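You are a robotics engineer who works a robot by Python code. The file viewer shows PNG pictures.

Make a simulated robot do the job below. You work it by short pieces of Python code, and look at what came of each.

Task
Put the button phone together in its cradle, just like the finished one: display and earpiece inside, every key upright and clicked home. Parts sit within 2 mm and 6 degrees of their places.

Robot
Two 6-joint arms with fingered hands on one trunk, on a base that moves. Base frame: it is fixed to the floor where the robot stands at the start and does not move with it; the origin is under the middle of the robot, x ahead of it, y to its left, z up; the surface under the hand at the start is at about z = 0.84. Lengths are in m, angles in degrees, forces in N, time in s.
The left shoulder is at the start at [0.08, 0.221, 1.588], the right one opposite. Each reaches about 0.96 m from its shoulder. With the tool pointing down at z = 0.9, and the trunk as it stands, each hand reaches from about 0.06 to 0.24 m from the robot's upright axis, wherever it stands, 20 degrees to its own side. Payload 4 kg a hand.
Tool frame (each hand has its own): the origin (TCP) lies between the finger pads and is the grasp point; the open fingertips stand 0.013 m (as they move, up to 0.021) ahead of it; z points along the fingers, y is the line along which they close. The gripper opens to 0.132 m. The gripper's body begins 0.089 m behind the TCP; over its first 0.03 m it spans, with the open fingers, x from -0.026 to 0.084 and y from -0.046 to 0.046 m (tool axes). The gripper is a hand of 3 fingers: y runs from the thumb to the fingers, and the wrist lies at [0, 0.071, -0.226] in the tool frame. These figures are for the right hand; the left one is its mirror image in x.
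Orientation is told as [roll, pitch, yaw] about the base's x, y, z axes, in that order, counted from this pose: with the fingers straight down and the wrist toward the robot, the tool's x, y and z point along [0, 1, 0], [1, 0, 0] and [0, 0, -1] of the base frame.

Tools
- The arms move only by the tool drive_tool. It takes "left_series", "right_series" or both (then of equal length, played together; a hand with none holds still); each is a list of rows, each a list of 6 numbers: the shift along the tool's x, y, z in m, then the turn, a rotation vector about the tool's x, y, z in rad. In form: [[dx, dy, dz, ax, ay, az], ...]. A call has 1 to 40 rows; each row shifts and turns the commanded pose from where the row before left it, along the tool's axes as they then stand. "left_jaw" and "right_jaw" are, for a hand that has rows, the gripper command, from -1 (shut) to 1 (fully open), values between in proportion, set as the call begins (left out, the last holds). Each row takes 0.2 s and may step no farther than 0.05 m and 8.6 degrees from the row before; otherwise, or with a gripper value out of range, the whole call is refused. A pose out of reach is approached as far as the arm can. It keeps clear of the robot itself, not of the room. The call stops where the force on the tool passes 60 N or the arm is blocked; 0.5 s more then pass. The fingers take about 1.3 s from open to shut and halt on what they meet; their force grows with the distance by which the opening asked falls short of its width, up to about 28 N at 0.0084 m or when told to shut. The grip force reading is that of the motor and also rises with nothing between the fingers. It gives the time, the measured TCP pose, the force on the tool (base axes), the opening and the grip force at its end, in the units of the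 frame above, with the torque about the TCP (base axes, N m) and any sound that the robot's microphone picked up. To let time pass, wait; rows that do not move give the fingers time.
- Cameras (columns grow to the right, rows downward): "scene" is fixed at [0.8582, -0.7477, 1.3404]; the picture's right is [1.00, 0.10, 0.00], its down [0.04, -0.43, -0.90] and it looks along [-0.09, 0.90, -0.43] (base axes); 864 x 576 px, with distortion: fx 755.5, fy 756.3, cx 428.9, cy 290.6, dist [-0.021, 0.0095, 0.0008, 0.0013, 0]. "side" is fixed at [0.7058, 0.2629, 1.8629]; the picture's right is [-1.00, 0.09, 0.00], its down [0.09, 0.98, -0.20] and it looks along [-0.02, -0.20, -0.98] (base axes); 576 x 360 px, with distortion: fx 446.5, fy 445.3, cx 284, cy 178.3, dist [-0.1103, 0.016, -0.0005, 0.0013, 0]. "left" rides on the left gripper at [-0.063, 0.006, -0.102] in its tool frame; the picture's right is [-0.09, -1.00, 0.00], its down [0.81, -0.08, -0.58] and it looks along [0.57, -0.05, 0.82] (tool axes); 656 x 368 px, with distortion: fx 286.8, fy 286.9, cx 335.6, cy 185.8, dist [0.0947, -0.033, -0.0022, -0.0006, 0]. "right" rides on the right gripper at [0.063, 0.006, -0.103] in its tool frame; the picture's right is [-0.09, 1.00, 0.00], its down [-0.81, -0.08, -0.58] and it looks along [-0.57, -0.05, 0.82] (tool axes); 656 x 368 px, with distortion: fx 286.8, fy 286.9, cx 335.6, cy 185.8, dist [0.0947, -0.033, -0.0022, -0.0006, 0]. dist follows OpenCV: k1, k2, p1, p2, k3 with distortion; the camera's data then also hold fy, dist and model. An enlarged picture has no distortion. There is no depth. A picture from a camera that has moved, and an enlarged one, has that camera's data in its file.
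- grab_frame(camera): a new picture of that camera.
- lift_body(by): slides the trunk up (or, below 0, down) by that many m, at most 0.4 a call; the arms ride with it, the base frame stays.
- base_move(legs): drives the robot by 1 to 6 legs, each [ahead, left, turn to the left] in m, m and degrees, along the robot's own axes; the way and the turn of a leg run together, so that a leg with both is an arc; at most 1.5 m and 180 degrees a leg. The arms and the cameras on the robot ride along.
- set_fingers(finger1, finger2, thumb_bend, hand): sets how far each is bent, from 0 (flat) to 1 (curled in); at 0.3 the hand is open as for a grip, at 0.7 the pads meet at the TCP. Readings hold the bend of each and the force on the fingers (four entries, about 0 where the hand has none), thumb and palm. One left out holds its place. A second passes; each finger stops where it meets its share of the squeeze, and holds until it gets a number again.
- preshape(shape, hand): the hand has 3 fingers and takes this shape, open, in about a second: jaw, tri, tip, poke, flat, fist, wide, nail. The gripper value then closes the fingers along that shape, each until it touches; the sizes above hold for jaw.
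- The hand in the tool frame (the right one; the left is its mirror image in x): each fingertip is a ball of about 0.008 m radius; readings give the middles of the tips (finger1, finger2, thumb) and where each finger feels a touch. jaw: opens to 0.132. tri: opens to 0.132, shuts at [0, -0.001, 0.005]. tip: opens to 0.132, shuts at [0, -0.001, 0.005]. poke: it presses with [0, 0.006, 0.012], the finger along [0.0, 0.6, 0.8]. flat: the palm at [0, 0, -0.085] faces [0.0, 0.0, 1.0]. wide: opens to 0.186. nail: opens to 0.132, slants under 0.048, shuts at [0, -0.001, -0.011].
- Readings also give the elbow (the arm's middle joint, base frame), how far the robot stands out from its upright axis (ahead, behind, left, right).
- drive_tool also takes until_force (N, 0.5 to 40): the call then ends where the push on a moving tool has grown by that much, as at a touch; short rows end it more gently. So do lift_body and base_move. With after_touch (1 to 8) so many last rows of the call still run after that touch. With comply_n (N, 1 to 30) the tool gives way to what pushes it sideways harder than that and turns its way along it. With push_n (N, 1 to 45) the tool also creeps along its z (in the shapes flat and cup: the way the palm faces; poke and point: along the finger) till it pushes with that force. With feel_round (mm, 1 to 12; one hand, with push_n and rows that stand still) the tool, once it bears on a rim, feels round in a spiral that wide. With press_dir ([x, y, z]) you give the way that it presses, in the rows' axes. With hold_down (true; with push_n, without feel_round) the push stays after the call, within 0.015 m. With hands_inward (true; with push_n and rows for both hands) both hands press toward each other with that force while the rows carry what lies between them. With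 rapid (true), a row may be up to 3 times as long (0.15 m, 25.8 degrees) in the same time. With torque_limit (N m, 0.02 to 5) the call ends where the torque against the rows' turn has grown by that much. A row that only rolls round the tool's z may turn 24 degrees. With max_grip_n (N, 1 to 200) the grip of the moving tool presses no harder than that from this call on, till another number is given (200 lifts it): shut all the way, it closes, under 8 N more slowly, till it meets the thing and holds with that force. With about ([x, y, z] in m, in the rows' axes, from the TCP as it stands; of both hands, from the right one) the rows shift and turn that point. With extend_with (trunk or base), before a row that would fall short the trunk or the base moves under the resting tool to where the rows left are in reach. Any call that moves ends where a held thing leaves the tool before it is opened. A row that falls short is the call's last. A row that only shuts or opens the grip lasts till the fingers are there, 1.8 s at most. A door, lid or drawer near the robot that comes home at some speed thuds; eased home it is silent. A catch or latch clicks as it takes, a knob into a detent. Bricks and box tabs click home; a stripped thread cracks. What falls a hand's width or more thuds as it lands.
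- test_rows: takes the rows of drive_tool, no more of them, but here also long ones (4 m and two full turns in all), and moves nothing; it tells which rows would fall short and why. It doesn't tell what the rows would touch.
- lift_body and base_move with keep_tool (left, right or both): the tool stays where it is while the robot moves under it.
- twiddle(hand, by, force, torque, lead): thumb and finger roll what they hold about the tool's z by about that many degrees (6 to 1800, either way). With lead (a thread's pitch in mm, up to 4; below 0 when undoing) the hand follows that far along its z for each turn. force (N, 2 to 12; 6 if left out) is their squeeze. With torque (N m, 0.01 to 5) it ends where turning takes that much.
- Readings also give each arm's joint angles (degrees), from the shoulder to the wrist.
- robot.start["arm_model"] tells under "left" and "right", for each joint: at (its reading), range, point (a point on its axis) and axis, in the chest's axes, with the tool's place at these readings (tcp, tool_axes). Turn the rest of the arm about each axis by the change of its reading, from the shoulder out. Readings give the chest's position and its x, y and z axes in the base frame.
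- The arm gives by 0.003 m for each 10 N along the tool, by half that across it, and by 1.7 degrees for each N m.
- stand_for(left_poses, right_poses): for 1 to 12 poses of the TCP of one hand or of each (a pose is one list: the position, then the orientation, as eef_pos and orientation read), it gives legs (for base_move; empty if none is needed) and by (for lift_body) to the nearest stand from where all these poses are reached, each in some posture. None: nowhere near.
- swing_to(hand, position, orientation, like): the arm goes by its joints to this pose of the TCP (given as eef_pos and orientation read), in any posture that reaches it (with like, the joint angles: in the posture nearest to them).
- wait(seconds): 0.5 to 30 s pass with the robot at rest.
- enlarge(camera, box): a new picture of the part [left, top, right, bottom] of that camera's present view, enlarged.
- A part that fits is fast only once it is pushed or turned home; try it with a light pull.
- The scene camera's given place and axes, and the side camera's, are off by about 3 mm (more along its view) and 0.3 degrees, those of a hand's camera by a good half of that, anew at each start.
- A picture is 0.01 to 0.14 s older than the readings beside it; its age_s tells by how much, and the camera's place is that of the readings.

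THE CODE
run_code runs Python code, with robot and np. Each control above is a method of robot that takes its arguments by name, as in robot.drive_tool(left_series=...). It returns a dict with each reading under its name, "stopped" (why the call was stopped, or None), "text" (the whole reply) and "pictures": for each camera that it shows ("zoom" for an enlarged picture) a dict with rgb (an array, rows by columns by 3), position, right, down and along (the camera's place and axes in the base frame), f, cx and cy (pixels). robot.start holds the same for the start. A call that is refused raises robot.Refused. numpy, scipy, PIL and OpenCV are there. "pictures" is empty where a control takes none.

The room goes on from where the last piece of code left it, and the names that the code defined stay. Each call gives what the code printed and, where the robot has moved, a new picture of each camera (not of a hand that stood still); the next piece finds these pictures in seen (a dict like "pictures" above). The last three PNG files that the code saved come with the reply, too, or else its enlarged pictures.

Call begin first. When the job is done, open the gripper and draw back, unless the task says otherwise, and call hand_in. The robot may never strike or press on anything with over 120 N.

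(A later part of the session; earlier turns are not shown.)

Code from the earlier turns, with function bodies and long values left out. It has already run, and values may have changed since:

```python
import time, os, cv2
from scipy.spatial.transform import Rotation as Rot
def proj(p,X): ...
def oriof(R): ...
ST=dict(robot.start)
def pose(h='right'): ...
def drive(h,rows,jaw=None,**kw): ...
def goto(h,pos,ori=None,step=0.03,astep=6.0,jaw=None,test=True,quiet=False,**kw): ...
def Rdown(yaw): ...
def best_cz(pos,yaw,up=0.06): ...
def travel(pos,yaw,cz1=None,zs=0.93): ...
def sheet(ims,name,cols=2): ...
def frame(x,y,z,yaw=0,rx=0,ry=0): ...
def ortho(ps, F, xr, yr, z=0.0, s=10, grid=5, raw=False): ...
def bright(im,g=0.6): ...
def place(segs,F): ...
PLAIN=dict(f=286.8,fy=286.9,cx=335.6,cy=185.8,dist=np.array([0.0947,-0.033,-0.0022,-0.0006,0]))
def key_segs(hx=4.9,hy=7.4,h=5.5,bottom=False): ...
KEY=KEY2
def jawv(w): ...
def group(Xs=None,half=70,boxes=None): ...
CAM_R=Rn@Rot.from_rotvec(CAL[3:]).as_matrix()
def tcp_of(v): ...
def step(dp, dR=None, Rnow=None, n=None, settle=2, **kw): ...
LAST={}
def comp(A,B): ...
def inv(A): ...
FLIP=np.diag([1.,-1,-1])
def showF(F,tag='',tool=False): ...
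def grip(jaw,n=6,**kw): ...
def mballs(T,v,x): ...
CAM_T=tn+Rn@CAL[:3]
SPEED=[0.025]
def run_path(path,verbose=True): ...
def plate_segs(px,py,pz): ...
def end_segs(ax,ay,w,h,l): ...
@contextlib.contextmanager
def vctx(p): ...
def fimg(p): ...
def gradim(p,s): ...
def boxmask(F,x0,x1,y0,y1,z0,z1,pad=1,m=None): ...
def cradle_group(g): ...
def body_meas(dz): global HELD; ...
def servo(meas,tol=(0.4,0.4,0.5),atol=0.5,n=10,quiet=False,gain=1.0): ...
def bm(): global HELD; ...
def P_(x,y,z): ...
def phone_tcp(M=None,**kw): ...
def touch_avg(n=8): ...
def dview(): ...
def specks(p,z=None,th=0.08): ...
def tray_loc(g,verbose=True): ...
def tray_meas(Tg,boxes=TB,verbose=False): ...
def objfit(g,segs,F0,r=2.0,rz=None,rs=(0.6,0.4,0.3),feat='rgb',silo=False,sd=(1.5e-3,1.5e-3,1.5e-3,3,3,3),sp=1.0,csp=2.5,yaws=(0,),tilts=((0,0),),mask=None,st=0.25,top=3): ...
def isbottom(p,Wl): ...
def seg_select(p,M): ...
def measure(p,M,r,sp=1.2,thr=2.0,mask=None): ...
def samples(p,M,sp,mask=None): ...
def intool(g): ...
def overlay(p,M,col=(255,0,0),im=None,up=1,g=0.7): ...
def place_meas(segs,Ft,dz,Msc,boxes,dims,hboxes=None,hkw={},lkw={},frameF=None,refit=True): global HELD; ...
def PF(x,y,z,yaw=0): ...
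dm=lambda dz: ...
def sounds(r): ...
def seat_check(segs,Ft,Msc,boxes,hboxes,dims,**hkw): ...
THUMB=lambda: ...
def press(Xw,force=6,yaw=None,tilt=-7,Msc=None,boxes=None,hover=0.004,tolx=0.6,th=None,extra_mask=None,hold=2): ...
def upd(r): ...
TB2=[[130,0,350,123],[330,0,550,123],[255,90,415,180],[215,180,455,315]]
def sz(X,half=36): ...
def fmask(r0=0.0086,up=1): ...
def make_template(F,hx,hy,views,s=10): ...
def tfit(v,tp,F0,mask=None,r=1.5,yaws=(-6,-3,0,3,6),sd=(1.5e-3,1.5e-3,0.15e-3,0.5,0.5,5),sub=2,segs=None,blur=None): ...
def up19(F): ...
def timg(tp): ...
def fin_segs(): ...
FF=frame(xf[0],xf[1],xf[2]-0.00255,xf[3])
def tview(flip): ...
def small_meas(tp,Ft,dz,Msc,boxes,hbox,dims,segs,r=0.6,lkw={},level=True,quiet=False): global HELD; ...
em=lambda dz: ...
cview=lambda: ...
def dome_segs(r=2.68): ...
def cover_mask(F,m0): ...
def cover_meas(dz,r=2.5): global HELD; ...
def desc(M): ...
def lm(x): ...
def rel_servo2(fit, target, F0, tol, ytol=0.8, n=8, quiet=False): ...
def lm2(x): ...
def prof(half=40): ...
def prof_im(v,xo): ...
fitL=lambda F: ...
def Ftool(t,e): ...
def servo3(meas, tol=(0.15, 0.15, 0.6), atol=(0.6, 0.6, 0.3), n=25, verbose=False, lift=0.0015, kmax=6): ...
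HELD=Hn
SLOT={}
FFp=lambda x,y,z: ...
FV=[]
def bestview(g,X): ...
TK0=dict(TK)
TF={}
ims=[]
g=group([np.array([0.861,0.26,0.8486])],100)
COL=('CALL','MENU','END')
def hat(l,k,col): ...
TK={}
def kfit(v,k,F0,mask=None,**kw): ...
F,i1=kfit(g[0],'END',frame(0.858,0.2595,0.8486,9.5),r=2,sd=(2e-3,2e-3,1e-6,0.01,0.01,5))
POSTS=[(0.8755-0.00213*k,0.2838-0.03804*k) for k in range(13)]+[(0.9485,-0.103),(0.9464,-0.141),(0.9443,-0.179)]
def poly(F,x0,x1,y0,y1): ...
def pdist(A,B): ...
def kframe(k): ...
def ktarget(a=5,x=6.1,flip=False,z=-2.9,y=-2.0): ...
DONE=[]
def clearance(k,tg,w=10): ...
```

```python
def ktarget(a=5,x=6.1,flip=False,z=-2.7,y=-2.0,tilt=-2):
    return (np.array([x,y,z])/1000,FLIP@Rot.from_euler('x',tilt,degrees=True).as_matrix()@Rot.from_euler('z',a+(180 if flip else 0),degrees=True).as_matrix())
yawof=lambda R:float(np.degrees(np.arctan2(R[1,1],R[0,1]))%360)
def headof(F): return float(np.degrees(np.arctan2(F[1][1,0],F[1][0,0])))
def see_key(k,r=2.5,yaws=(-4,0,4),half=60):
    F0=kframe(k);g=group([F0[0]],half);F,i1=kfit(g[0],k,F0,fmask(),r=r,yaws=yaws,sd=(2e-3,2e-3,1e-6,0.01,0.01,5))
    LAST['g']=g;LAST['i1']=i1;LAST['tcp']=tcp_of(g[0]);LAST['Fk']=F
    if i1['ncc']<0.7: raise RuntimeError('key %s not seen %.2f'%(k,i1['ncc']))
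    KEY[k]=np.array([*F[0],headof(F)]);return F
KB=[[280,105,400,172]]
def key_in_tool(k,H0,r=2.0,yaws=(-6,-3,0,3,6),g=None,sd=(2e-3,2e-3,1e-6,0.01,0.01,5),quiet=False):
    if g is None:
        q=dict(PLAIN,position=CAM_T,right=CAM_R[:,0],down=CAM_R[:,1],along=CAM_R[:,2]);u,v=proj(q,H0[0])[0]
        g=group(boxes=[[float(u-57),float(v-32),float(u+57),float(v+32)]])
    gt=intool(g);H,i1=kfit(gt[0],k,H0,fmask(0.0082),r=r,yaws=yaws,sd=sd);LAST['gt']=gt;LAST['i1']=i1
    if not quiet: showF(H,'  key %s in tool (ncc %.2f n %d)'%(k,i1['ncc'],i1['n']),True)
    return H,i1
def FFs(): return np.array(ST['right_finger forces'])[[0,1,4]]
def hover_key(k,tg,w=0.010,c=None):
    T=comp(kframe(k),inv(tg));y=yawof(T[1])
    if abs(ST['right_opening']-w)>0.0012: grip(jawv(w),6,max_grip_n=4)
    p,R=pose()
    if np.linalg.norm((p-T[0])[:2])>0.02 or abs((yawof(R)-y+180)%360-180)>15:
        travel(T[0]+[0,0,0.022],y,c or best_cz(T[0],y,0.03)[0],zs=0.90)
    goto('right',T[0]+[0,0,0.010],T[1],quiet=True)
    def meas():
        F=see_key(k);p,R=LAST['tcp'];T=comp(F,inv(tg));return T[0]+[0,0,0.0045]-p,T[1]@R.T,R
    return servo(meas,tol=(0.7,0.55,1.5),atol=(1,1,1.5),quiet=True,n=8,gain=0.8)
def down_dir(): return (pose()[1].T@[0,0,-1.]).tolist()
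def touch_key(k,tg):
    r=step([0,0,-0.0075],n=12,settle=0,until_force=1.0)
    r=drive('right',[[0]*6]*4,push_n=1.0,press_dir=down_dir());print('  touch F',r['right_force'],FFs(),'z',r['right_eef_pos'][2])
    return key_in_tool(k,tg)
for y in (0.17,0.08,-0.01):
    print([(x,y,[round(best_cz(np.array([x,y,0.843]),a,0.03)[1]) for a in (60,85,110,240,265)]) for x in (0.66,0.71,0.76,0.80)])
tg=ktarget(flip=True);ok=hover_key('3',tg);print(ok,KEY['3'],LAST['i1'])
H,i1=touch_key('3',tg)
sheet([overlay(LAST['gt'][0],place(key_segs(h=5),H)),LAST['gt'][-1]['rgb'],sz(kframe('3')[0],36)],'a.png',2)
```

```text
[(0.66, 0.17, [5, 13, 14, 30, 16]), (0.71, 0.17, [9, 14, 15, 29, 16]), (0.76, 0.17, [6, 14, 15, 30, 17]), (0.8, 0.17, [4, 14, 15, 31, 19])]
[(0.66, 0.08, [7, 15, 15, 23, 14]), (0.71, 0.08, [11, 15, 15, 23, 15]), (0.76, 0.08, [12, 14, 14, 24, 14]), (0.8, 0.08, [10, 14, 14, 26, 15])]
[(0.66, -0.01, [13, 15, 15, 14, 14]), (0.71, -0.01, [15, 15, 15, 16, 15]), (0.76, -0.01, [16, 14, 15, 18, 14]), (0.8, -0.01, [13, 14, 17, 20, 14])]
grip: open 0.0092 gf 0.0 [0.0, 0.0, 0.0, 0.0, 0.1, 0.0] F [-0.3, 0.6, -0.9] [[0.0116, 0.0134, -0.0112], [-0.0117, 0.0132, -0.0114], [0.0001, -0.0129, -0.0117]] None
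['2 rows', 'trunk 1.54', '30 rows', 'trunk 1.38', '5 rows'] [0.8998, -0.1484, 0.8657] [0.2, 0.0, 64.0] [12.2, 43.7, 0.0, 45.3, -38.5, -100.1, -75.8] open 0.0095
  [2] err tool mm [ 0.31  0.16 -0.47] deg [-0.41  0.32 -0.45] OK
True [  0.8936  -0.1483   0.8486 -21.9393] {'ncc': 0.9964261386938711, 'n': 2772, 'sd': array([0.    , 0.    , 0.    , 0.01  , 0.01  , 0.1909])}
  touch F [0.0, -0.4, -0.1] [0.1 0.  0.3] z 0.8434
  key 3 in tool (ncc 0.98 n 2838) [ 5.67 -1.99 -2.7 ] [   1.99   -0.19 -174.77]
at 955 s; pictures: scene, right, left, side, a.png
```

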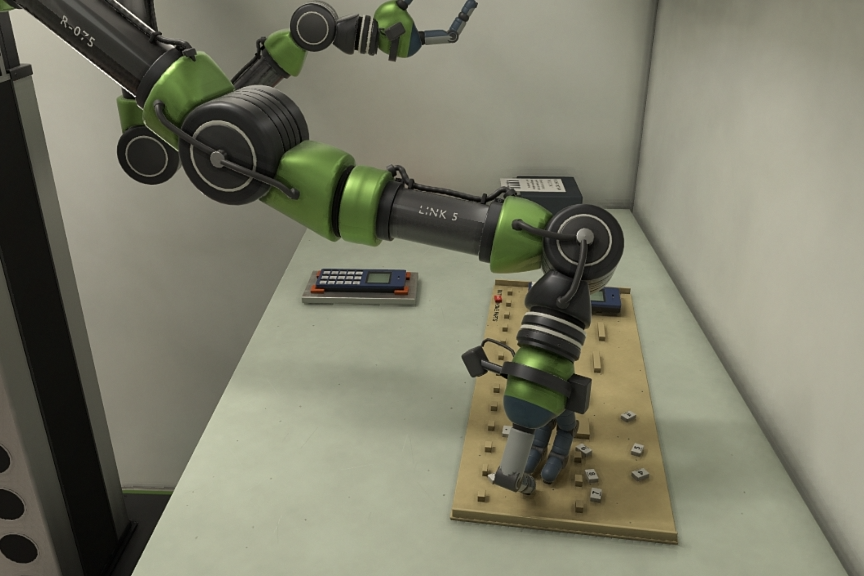

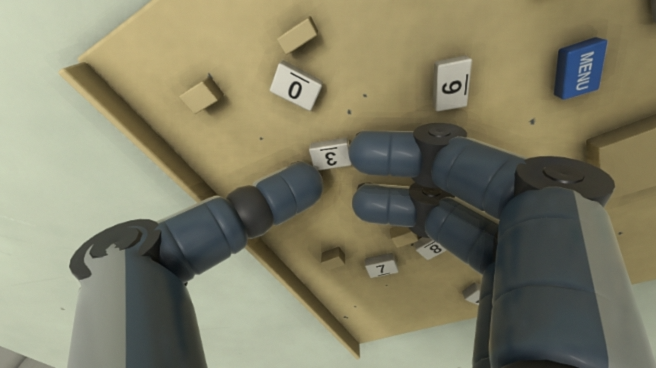

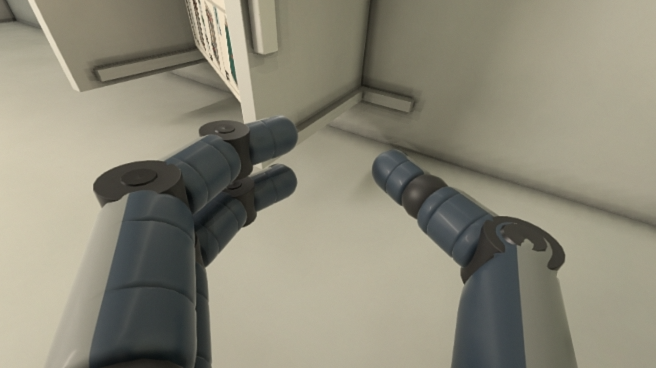

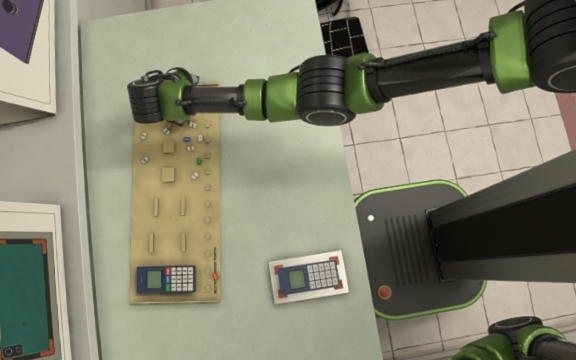

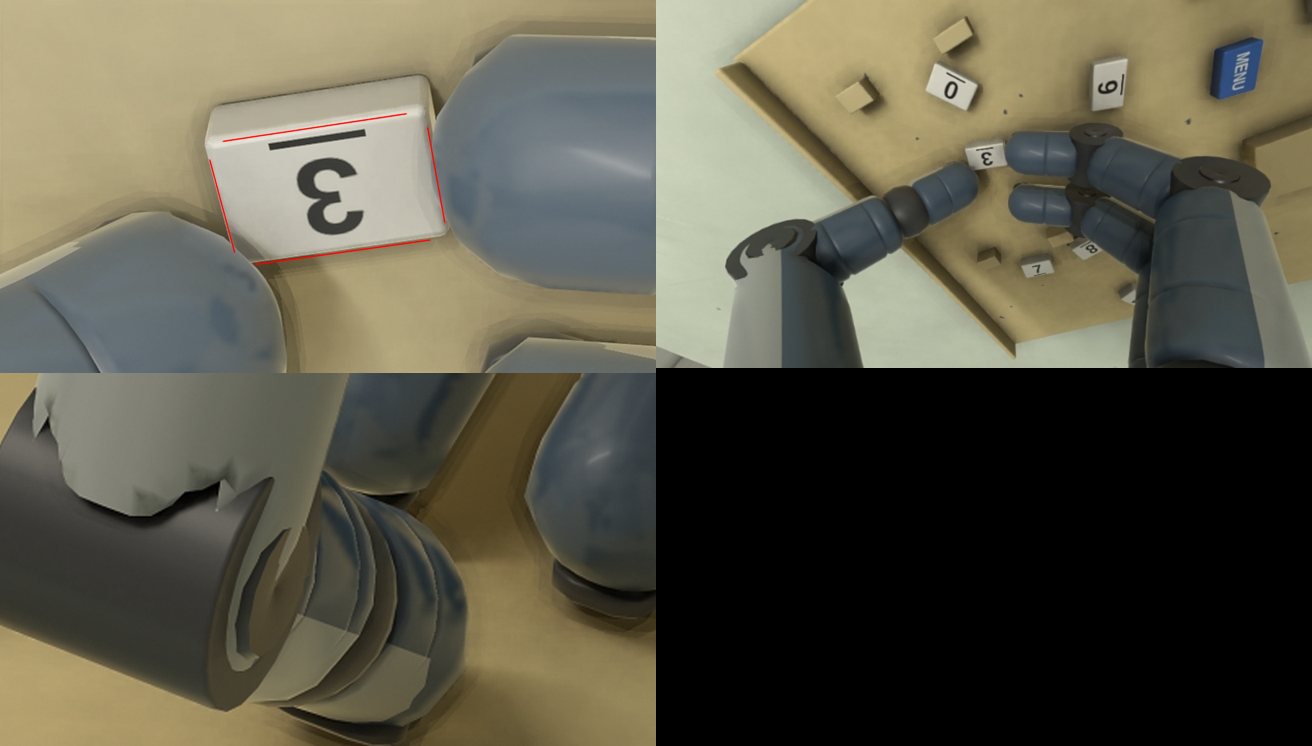

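```python
H2,i2=kfit(LAST['gt'][0],'3',H,fmask(0.0082),r=0,sd=(2e-3,2e-3,3e-3,0.01,0.01,5));showF(H2,'free z',True);print(i2)
g=group(boxes=TB2);tray_loc(g);p,R=tcp_of(g[0]);print(p,pose()[0],oriof(R));print(R.T@(kframe('3')[0]-p)*1000)
r=robot.wait(seconds=1);upd(r);print(r['right_force'],r['right_finger forces'],[k for k in r if 'touch' in k],r['text'])
```

```text
free z [ 6.75 -1.83 -4.69] [   1.99   -0.19 -174.77]
{'ncc': 0.9947820353104774, 'n': 2838, 'sd': array([0.0001, 0.    , 0.0002, 0.01  , 0.01  , 0.1888])}
  specks 5 rms 0.07 [-0.1 -0.4 -0.2 -0.2 -0.2  2.3]
[ 0.9003 -0.1487  0.8439] [ 0.9011 -0.1496  0.8434] [-0.1825  1.5066 63.5551]
[ 6.1418 -2.6852 -4.6496]
[0.8, 0.4, -0.2] [0.0, 0.0, 0.0, 0.1, 0.3, 0.1] [] time: 956.4
left_eef_pos: [0.7815, 0.5168, 1.2529]
left_orientation: [179.9, -60.3, -172.7]
left_force: [-1.0, -0.1, -0.2]
left_mean force: [0.19, -0.13, -0.13]
left_torque: [0.01, 0.01, 0.04]
left_opening: 0.0331
left_finger_force: 0.0
left_shape: jaw
left_bend: [0.6, 0.6, 0.6]
left_finger forces: [0.1, 0.1, 0.1, 0.1, 0.0, 0.1]
left_fingertips: [[-0.0115, 0.0248, 0.0056], [0.0128, 0.023, 0.0046], [-0.0002, -0.0247, 0.0044]]
left_joint angles: [4.1, -7.5, 0.0, 138.8, 0.4, -51.5, -0.4]
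left_elbow: [0.2661, 0.4497, 1.0083]
right_eef_pos: [0.901, -0.1497, 0.8434]
right_orientation: [-0.2, 1.5, 63.4]
right_force: [0.8, 0.4, -0.2]
right_mean force: [0.13, -0.22, 0.04]
right_torque: [-0.01, -0.02, -0.03]
right_opening: 0.01
right_finger_force: 0.0
right_shape: nail
right_bend: [0.72, 0.72, 0.53]
right_finger forces: [0.0, 0.0, 0.0, 0.1, 0.3, 0.1]
right_fingertips: [[0.0116, 0.0134, -0.0112], [-0.0117, 0.0132, -0.0114], [0.0004, -0.0151, -0.0128]]
right_joint angles: [11.9, 45.9, 0.0, 36.9, -39.4, -96.1, -71.4]
right_elbow: [0.6019, -0.0327, 1.1486]
trunk travel left (down, up): [-0.636, 0.204]
robot x, y, heading: [0.211, 0.2269, 3.5]
stands out: [0.752, 0.29, 0.297, 0.485]
chest position: [0.2187, 0.2254, 1.3845]
chest axes: [[0.9981, 0.0623, -0.0026], [-0.0623, 0.9981, 0.0004], [0.0026, -0.0002, 1.0]]
at 956 s; pictures: scene, side, 2146_zoom.png, 2147_zoom.png, 2148_zoom.png
```

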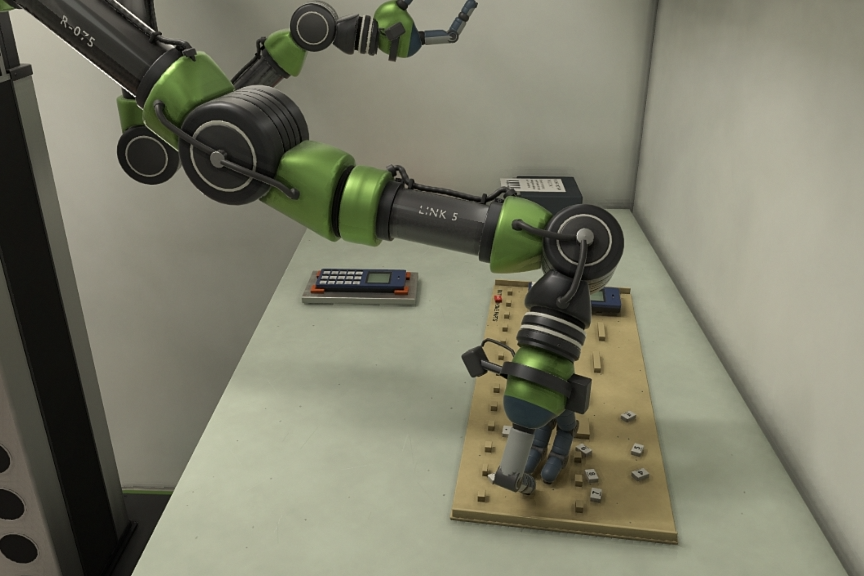

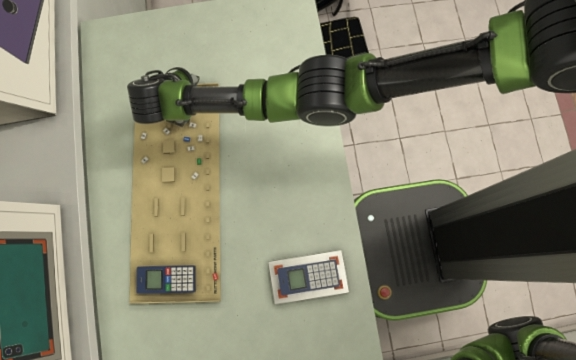

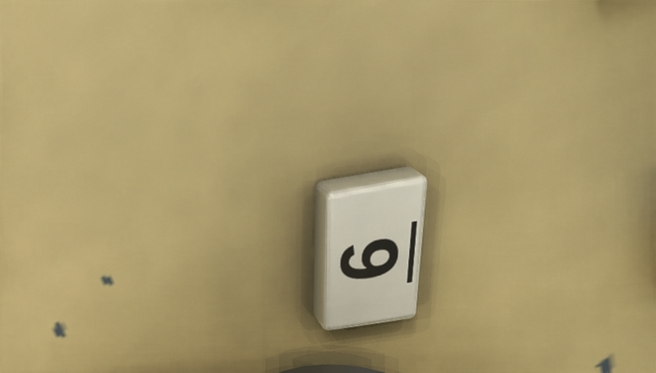

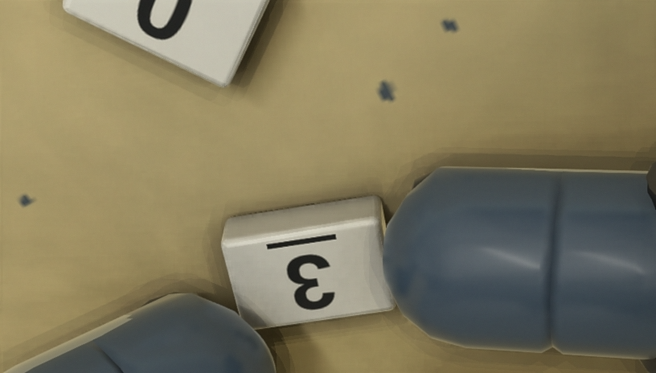

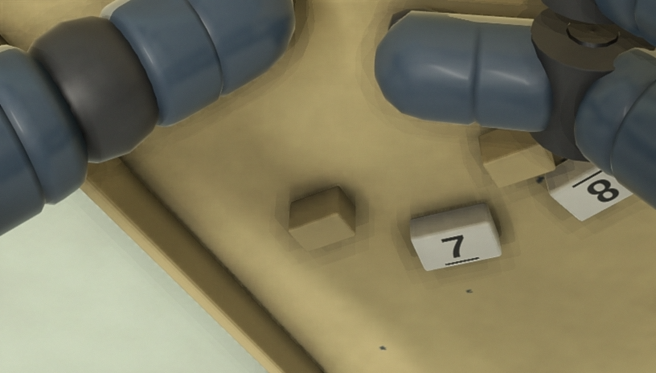

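```python
def key3d(k,H0,r=2.0,quiet=False,yaws=(-6,-3,0,3,6)):
    H,i1=key_in_tool(k,H0,r=r,yaws=yaws,quiet=True)
    if i1['ncc']>0.5:
        H,i1=kfit(LAST['gt'][0],k,H,fmask(0.0082),r=0,sd=(3e-3,3e-3,4e-3,0.01,0.01,5));LAST['i1']=i1
    if not quiet: showF(H,'  key %s in tool (ncc %.2f n %d)'%(k,i1['ncc'],i1['n']),True)
    return H,i1
def settle_key(k,tg,H0,tol=(0.8,0.8,0.35),n=10,quiet=True):
    st={'F':H0}
    def meas():
        F,i1=key3d(k,st['F'],quiet=quiet);R=pose()[1];LAST['rel']=F
        if i1['ncc']<0.8: raise RuntimeError('key lost %.2f'%i1['ncc'])
        Dl=F[1]@tg[1].T;a=np.arctan2(Dl[1,0]-Dl[0,1],Dl[0,0]+Dl[1,1]);Rz=Rot.from_euler('z',a).as_matrix()
        st['F']=tg;return R@(F[0]-Rz@tg[0]),R@Rz@R.T,R
    return servo3(meas,tol,(3,3,3),n,lift=0.001,kmax=3)
def close_key(k,tg,gn=4):
    global HELD
    r=drive('right',[[0]*6]*7,jaw=-1,max_grip_n=gn);f0=FFs();o0=r['right_opening']
    H,i1=key3d(k,tg)
    r=step([0,0,0.008],n=3)
    HELD,i1=key3d(k,H);ok=i1['ncc']>0.85 and abs(HELD[0][2]-H[0][2])<0.001
    print('  closed',o0,f0,'lifted',r['right_opening'],FFs(),'HOLDS' if ok else 'FAILED');return ok
tg=ktarget(flip=True,z=-2.9)
ok=settle_key('3',tg,H2,quiet=False)
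if ok: ok=close_key('3',tg)
print(ST['right_fingertips'])
sheet([overlay(LAST['gt'][0],place(key_segs(h=5),HELD)),LAST['gt'][-1]['rgb'],sz(kframe('3')[0],36)],'a.png',2)
```

```text
key 3 in tool (ncc 0.99 n 2838) [ 6.73 -1.78 -4.74] [   1.99   -0.19 -174.77]
  key 3 in tool (ncc 0.99 n 2838) [ 5.99 -1.91 -3.74] [   1.99   -0.18 -174.91]
  key 3 in tool (ncc 1.00 n 2838) [ 6.61 -2.28 -3.37] [   1.99   -0.18 -174.89]
  key 3 in tool (ncc 1.00 n 2836) [ 5.86 -1.56 -3.01] [   1.99   -0.18 -174.9 ]
  [3] err tool mm [-0.24  0.45 -0.11] deg [0.  0.  0.1] OK
  key 3 in tool (ncc 0.98 n 2125) [ 4.79 -1.31 -1.32] [   1.98   -0.25 -172.79]
  key 3 in tool (ncc 0.98 n 2141) [ 3.78 -1.39  0.47] [   1.98   -0.26 -172.44]
  closed 0.0029 [3.8 0.  4.7] lifted 0.0029 [3.4 0.  3.5] FAILED
[[0.0119, 0.0106, -0.0093], [-0.0124, 0.0067, -0.0125], [-0.0003, -0.0109, -0.0118]]
at 963 s; pictures: scene, right, side, a.png
```

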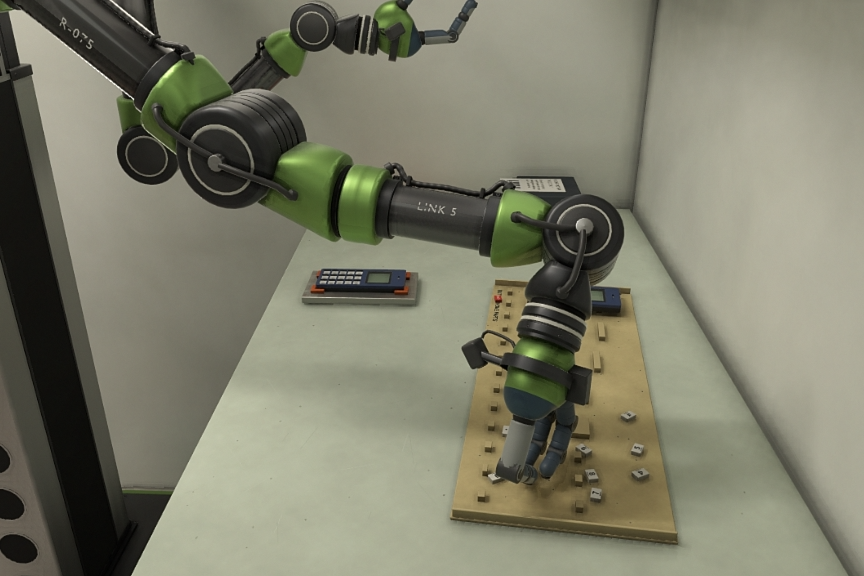

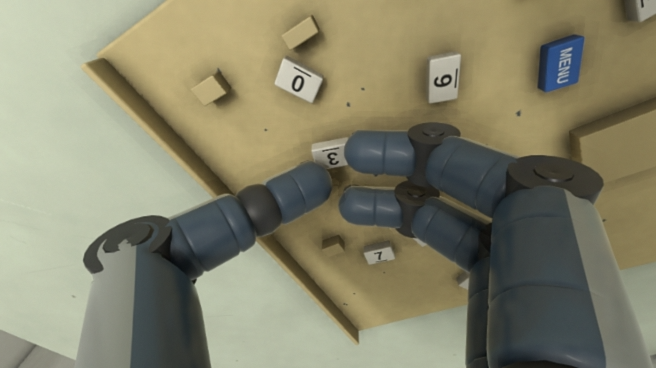

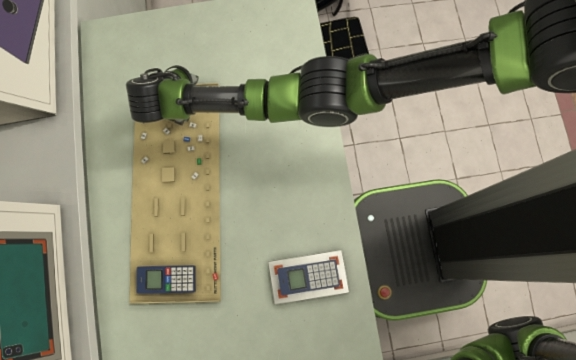

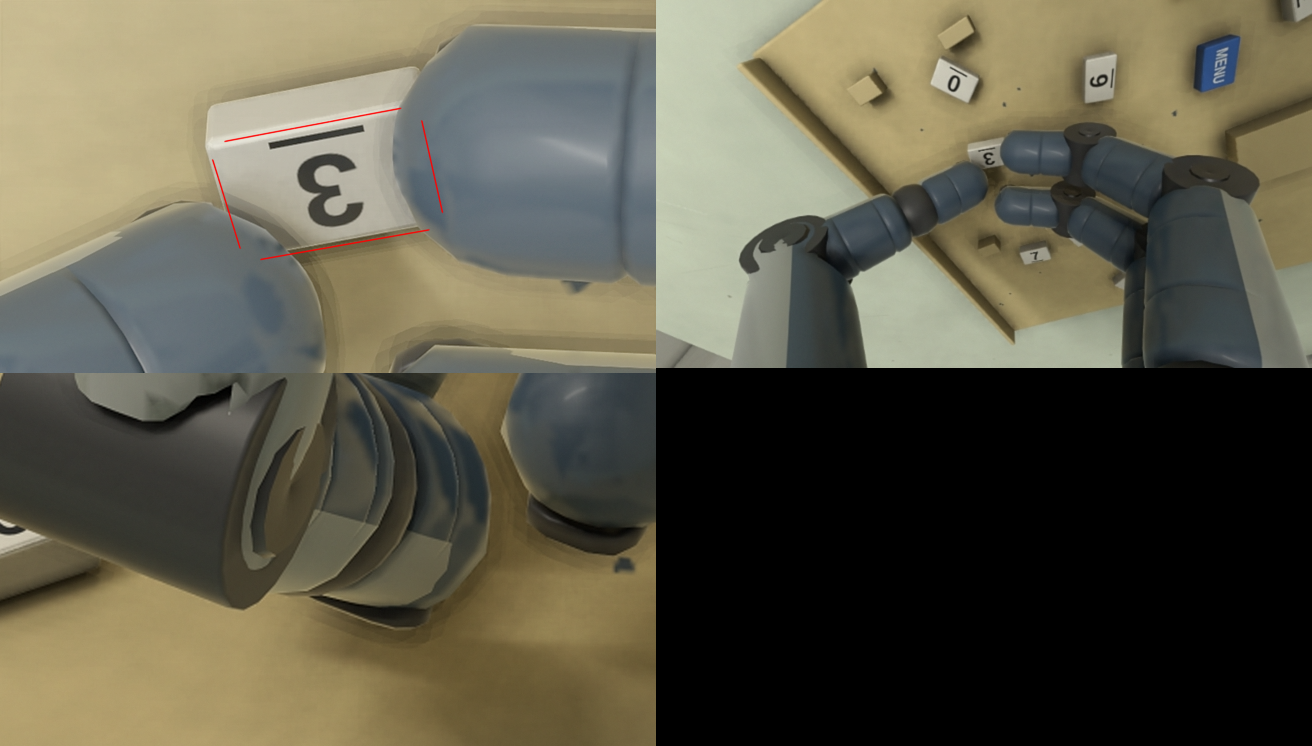

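```python
gt=LAST['gt']
H3,i3=kfit(gt[0],'3',HELD,fmask(0.0082),r=0,sd=(3e-3,3e-3,4e-3,15,15,5));showF(H3,'free',True);print(i3)
H4,i4=objfit(gt,key_segs(h=5,bottom=True),H3,mask=fmask(0.0082),r=0,rs=(0.6,0.4),sd=(2e-3,2e-3,2e-3,10,10,5),sp=0.5);showF(H4,'edges',True);print(i4['inl'],i4['n'])
sheet([overlay(gt[0],place(key_segs(h=5,bottom=True),H3)),overlay(gt[0],place(key_segs(h=5,bottom=True),H4))],'a.png',2)
```

```text
free [ 5.5  -1.17 -2.58] [  -0.33    3.41 -173.49]
{'ncc': 0.9867618565142426, 'n': 2089, 'sd': array([0.0001, 0.    , 0.0002, 0.4935, 0.2969, 0.2619])}
edges [ 5.14 -1.31 -1.58] [  -1.92    4.29 -174.3 ]
0.835820895522388 67
at 963 s; pictures: a.png
```

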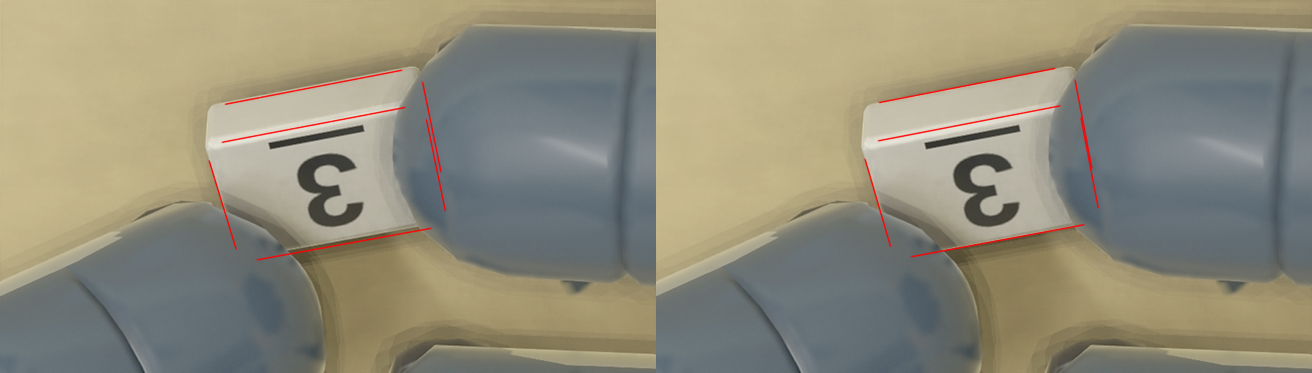

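```python
def key6d(k,H0,r=1.5,quiet=False,g=None,sdz=4e-3):
    H,i1=key_in_tool(k,H0,r=r,yaws=(-3,0,3),quiet=True,g=g)
    if i1['ncc']>0.5:
        for it in range(2): H,i1=kfit(LAST['gt'][0],k,H,fmask(0.0082),r=0,sd=(3e-3,3e-3,sdz,10,10,5))
        LAST['i1']=i1
    if not quiet: showF(H,'  key %s in tool (ncc %.2f n %d)'%(k,i1['ncc'],i1['n']),True)
    return H,i1
HELD,i1=key6d('3',H3)
SPEED[0]=0.025
ZTAB=0.840
Fs=frame(0.76,0.035,ZTAB+0.005,0);T=comp(Fs,inv(HELD))
travel(T[0]+[0,0,0.02],yawof(T[1]),best_cz(T[0],yawof(T[1]),0.03)[0],zs=0.885)
HELD,i1=key6d('3',HELD);print(FFs())
T=comp(Fs,inv(HELD));goto('right',T[0]+[0,0,0.007],T[1],quiet=True)
HELD,i1=key6d('3',HELD);print(FFs())
sheet([overlay(LAST['gt'][0],place(key_segs(h=5,bottom=True),HELD)),sz(Fs[0],36)],'a.png',2)
```

```text
key 3 in tool (ncc 0.99 n 2088) [ 5.71 -1.15 -2.95] [  -0.31    3.78 -173.51]
['4 rows', 'trunk 1.50', '9 rows'] [0.7649, 0.0359, 0.8616] [-0.1, 0.2, 83.7] [-8.1, 14.7, 0.0, 72.1, -38.3, -98.8, -73.8] open 0.0032
  key 3 in tool (ncc 0.98 n 2183) [ 5.56 -1.66 -3.13] [   3.7     4.46 -173.19]
[3.7 0.1 3.7]
  key 3 in tool (ncc 0.98 n 2259) [ 5.59 -1.67 -3.18] [   3.79    4.43 -173.18]
[3.6 0.  3.7]
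at 970 s; pictures: scene, right, left, side, a.png
```

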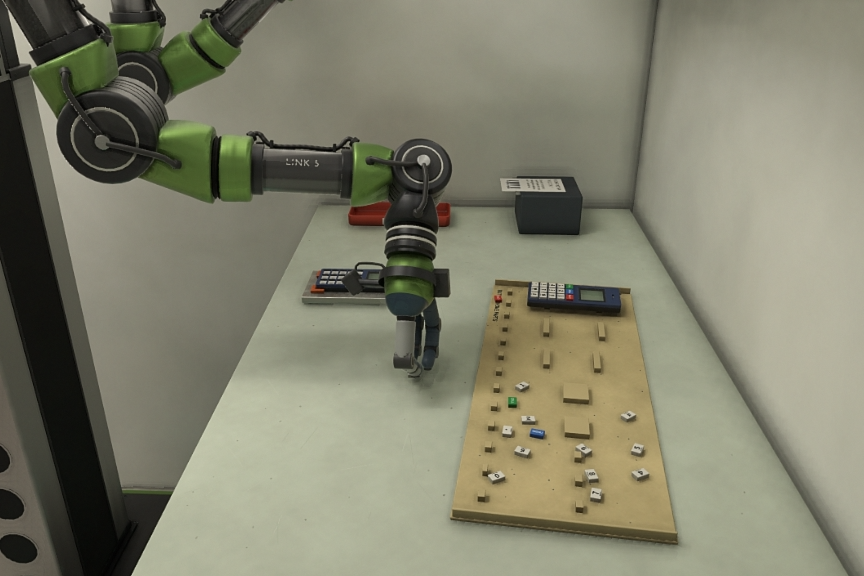

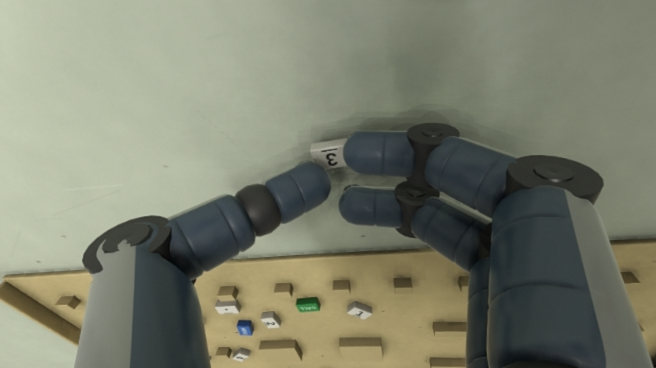

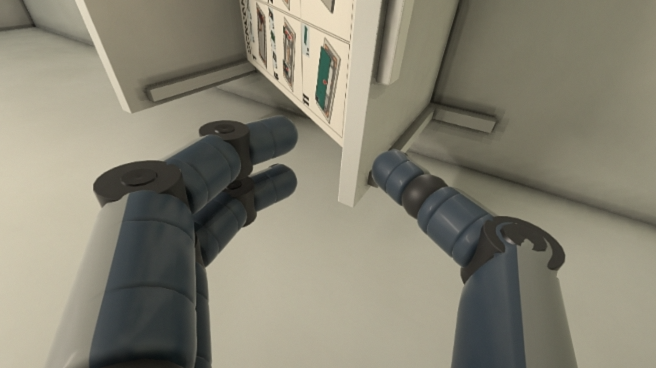

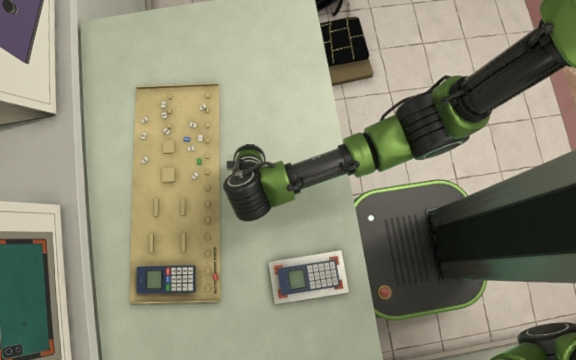

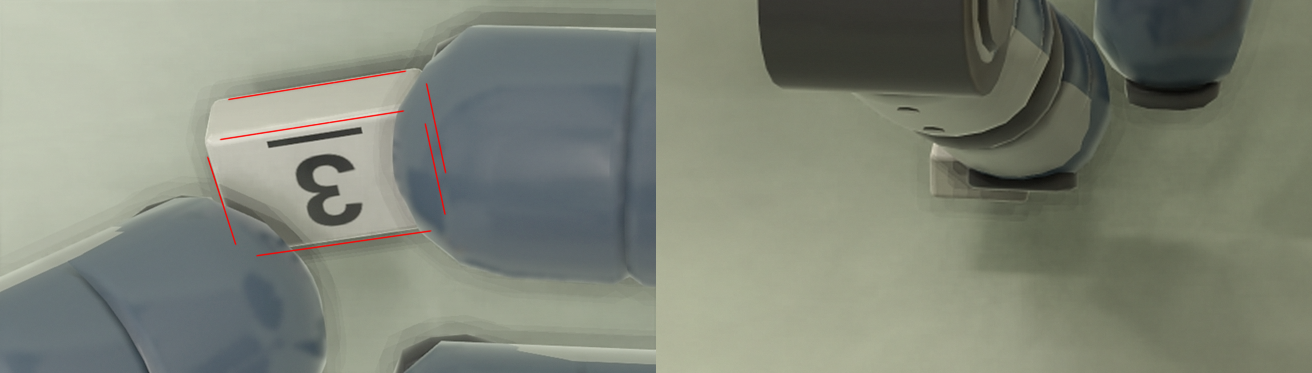

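```python
def put_down(k,Fs):
    r=step([0,0,-0.011],n=14,settle=0,until_force=1.0);print('  down',r['stopped'],r['right_force'],r['right_eef_pos'])
    p,R=pose();F=comp((p,R),HELD)
    r=drive('right',[[0]*6]*5,jaw=jawv(0.0105))
    step([0,0,0.012],n=3)
    KEY[k]=np.array([F[0][0],F[0][1],Fs[0][2],headof(F)]);print('  top z at touch %.4f'%F[0][2])
    F=see_key(k,r=3,yaws=(-8,-4,0,4,8));print('  lies at',KEY[k].round(4),round(LAST['i1']['ncc'],2))
put_down('3',Fs)
H,i1=key3d('3',comp(inv(LAST['tcp']),kframe('3')));print(comp(LAST['tcp'],H)[0])
```

```text
down stopped in row 14 (right hand): the force on the tool changed by as much as was asked; the commanded pose now lies on the row's line, as far along as the tool got [-0.4, 0.4, 0.4] [0.7656, 0.0334, 0.8414]
  top z at touch 0.8442
  lies at [ 0.7583  0.0347  0.845  -0.2615] 1.0
  key 3 in tool (ncc 1.00 n 2634) [ 5.77 -0.64  8.51] [   3.53    4.36 -173.58]
[0.7583 0.0347 0.8449]
at 976 s; pictures: scene, right, side, 2188_zoom.png, 2190_zoom.png
```

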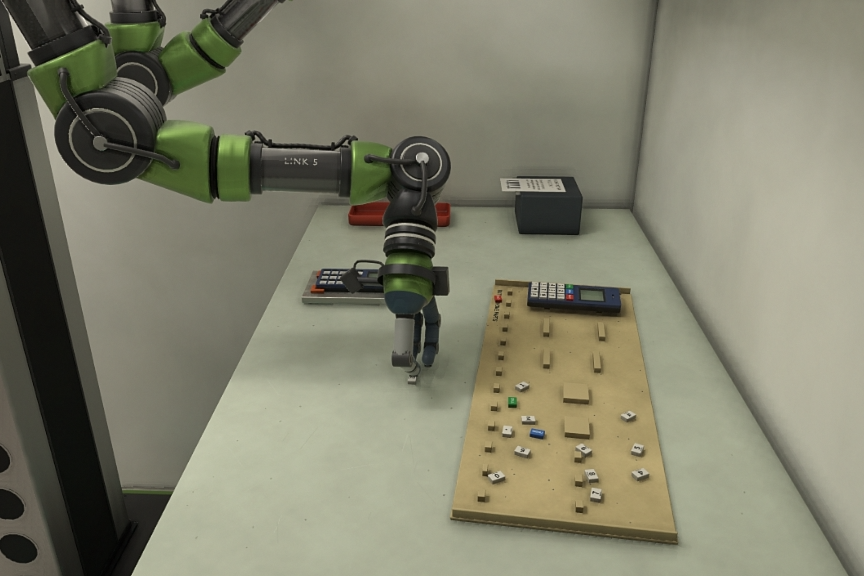

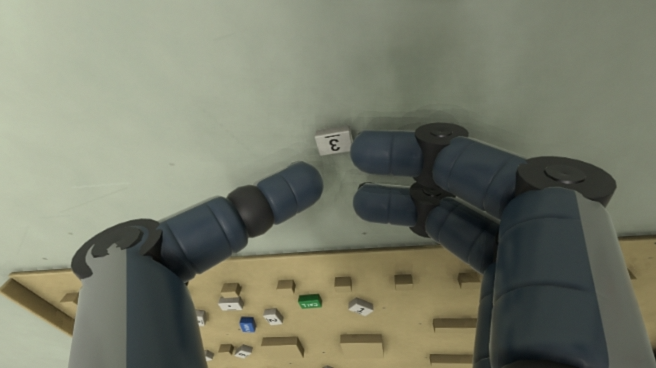

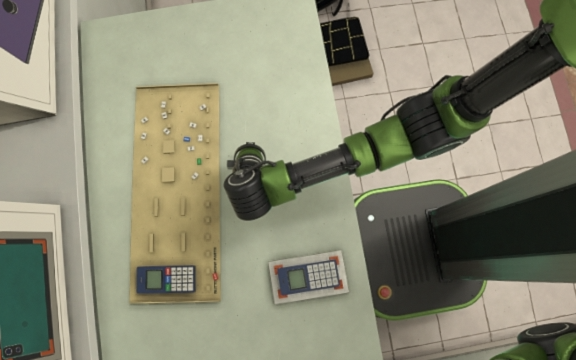

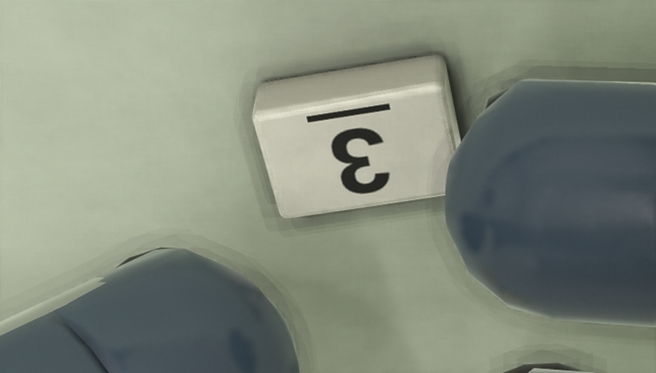

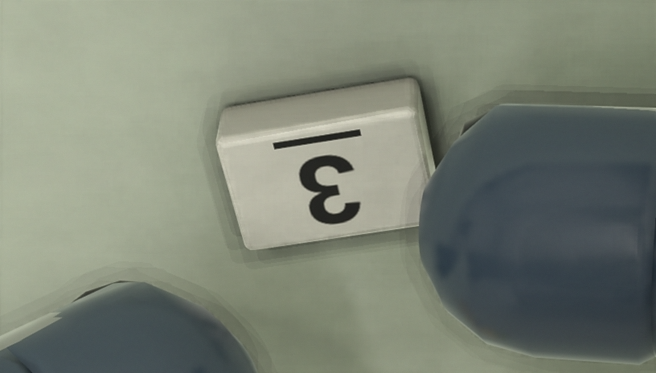

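```python
def options(k,w=10,top=3,only=None):
    o=[]
    for flip in (False,True):
        for s in (1,-1):
            if only and (flip,s) not in only: continue
            for a in (0,5,11):
                for x in (5.0,6.1,7.2):
                    tg=ktarget(a*s,x*s,flip,z=-2.9);c,T=clearance(k,tg,w);y=yawof(T[1]);m=best_cz(T[0],y,0.03)[1]
                    sc=min(c[0],2.5)+min(m-6,0)*0.7-abs(a-5)*0.08-abs(x-6.1)*0.4-(0.6 if s<0 else 0)
                    o.append((round(sc,1),'AB'[flip]+'12'[s<0],a*s,x*s,'y%d'%y,'m%d'%m,c))
    o.sort(key=lambda t:-t[0]);return o[:top]
for k in KEY: print(k,options(k,top=2))
print(options('END',only=[(False,1)]))
```

```text
1 [(2.0, 'B1', 11, 6.1, 'y214', 'm27', (2.6, 'post', 1)), (1.9, 'B2', -5, -6.1, 'y230', 'm18', (2.9, 'CALL', 0))]
CALL [(2.5, 'B1', 5, 6.1, 'y86', 'm15', (6.2, '1', 1)), (2.1, 'B1', 0, 6.1, 'y91', 'm15', (4.1, '1', 1))]
2 [(2.1, 'B1', 0, 6.1, 'y184', 'm8', (3.4, 'CALL', 1)), (1.7, 'B1', 0, 5.0, 'y184', 'm8', (2.8, '*', 0))]
MENU [(0.1, 'B2', -11, -6.1, 'y178', 'm4', (3.4, '6', 0)), (-0.4, 'B2', -11, -7.2, 'y178', 'm4', (2.3, '6', 0))]
* [(2.1, 'B1', 0, 6.1, 'y264', 'm14', (3.8, 'post', 1)), (1.9, 'B2', -5, -6.1, 'y269', 'm15', (2.5, 'MENU', 0))]
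6 [(1.5, 'A2', 0, -6.1, 'y158', 'm10', (8.1, '*', 1)), (1.2, 'A1', 11, 6.1, 'y147', 'm24', (1.7, '*', 1))]
9 [(-1.3, 'A2', -11, -5.0, 'y143', 'm16', (0.2, 'post', 2)), (-1.5, 'A2', -11, -6.1, 'y143', 'm17', (-0.4, 'post', 2))]
5 [(2.5, 'B1', 5, 6.1, 'y241', 'm14', (7.3, '4', 0)), (2.1, 'B1', 0, 6.1, 'y246', 'm14', (7.1, '4', 0))]
4 [(2.5, 'A1', 5, 6.1, 'y205', 'm14', (13.9, '5', 2)), (2.1, 'A1', 0, 6.1, 'y210', 'm14', (12.4, '5', 2))]
8 [(1.6, 'B1', 0, 6.1, 'y103', 'm14', (2.0, 'post', 0)), (1.6, 'B1', 5, 6.1, 'y98', 'm15', (1.6, 'post', 0))]
7 [(0.5, 'B2', -5, -7.2, 'y263', 'm6', (1.5, 'post', 1)), (-0.2, 'B2', -5, -6.1, 'y263', 'm6', (0.4, 'post', 1))]
3 [(2.5, 'A1', 5, 6.1, 'y264', 'm24', (99, '', 0)), (2.5, 'B1', 5, 6.1, 'y84', 'm15', (99, '', 0))]
0 [(-1.5, 'B1', 0, 6.1, 'y31', 'm0', (5.2, 'post', 2)), (-2.0, 'B1', 0, 7.2, 'y31', 'm0', (4.8, 'post', 2))]
# [(2.5, 'A1', 5, 6.1, 'y216', 'm14', (99, '', 0)), (2.1, 'A1', 0, 6.1, 'y221', 'm14', (99, '', 0))]
END [(1.9, 'B2', -5, -6.1, 'y104', 'm14', (6.6, 'post', 1)), (1.5, 'B2', 0, -6.1, 'y99', 'm12', (5.2, 'post', 1))]
[(1.1, 'A1', 11, 7.2, 'y268', 'm13', (2.0, 'post', 0)), (0.4, 'A1', 11, 6.1, 'y268', 'm17', (0.9, 'post', 0)), (-0.4, 'A1', 5, 7.2, 'y274', 'm13', (0.0, 'post', 0))]
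at 976 s; pictures: none, as the robot has not moved
```

```python
def close_key(k,tg,gn=4):
    global HELD
    r=drive('right',[[0]*6]*7,jaw=-1,max_grip_n=gn);f0=FFs();o0=r['right_opening']
    H,i1=key6d(k,tg)
    if f0[2]<1.0 or i1['ncc']<0.8: print('  closed',o0,f0,'NO GRIP');HELD=H;return False
    r=step([0,0,0.008],n=3)
    HELD,i1=key6d(k,H);ok=i1['ncc']>0.85 and HELD[0][2]<0.0005 and FFs()[2]>1.0
    print('  closed',o0,f0,'lifted',r['right_opening'],FFs(),'HOLDS' if ok else 'FAILED');return ok
def pick(k,tg,w=0.010,gn=4,tol=(0.8,0.8,0.35)):
    if not hover_key(k,tg,w): return False
    H,i1=key3d(k,comp(inv(LAST['tcp']),kframe(k)),quiet=True)
    if not settle_key(k,tg,H,tol=tol,n=14): return False
    if FFs().max()>0.8: print('  contact before closing',FFs())
    return close_key(k,tg,gn)
def kshow(name='a.png',X=None):
    ims=[overlay(LAST['gt'][0],place(key_segs(h=5,bottom=True),HELD)),LAST['gt'][-1]['rgb']]
    if X is not None: ims.append(sz(X,36))
    sheet(ims,name,2)
step([0,0,0.015],n=2)
ok=pick('END',ktarget(11,7.0,z=-2.9),tol=(0.6,0.8,0.35));print(ok);kshow(X=kframe('END')[0])
```

```text
['trunk 1.58', '27 rows', 'trunk 1.47', '7 rows'] [0.8525, 0.2576, 0.8694] [0.0, -0.1, -91.7] [-14.5, 32.4, 0.0, 50.5, 39.5, -71.8, 100.6] open 0.0098
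  [2] err tool mm [ 0.65 -0.33 -0.28] deg [0.13 0.18 0.21] OK
  [2] err tool mm [-0.41  0.53  0.17] deg [-0.   -0.01  0.31] OK
  key END in tool (ncc 0.95 n 2442) [ 6.51 -1.05 -2.59] [-1.5  -1.42 12.07]
  key END in tool (ncc 0.95 n 2404) [ 6.51 -0.86 -2.62] [-0.21 -1.6  11.79]
  closed 0.0017 [4.1 0.  4.5] lifted 0.0018 [4.  0.1 4.2] HOLDS
True
at 997 s; pictures: scene, right, left, side, a.png
```

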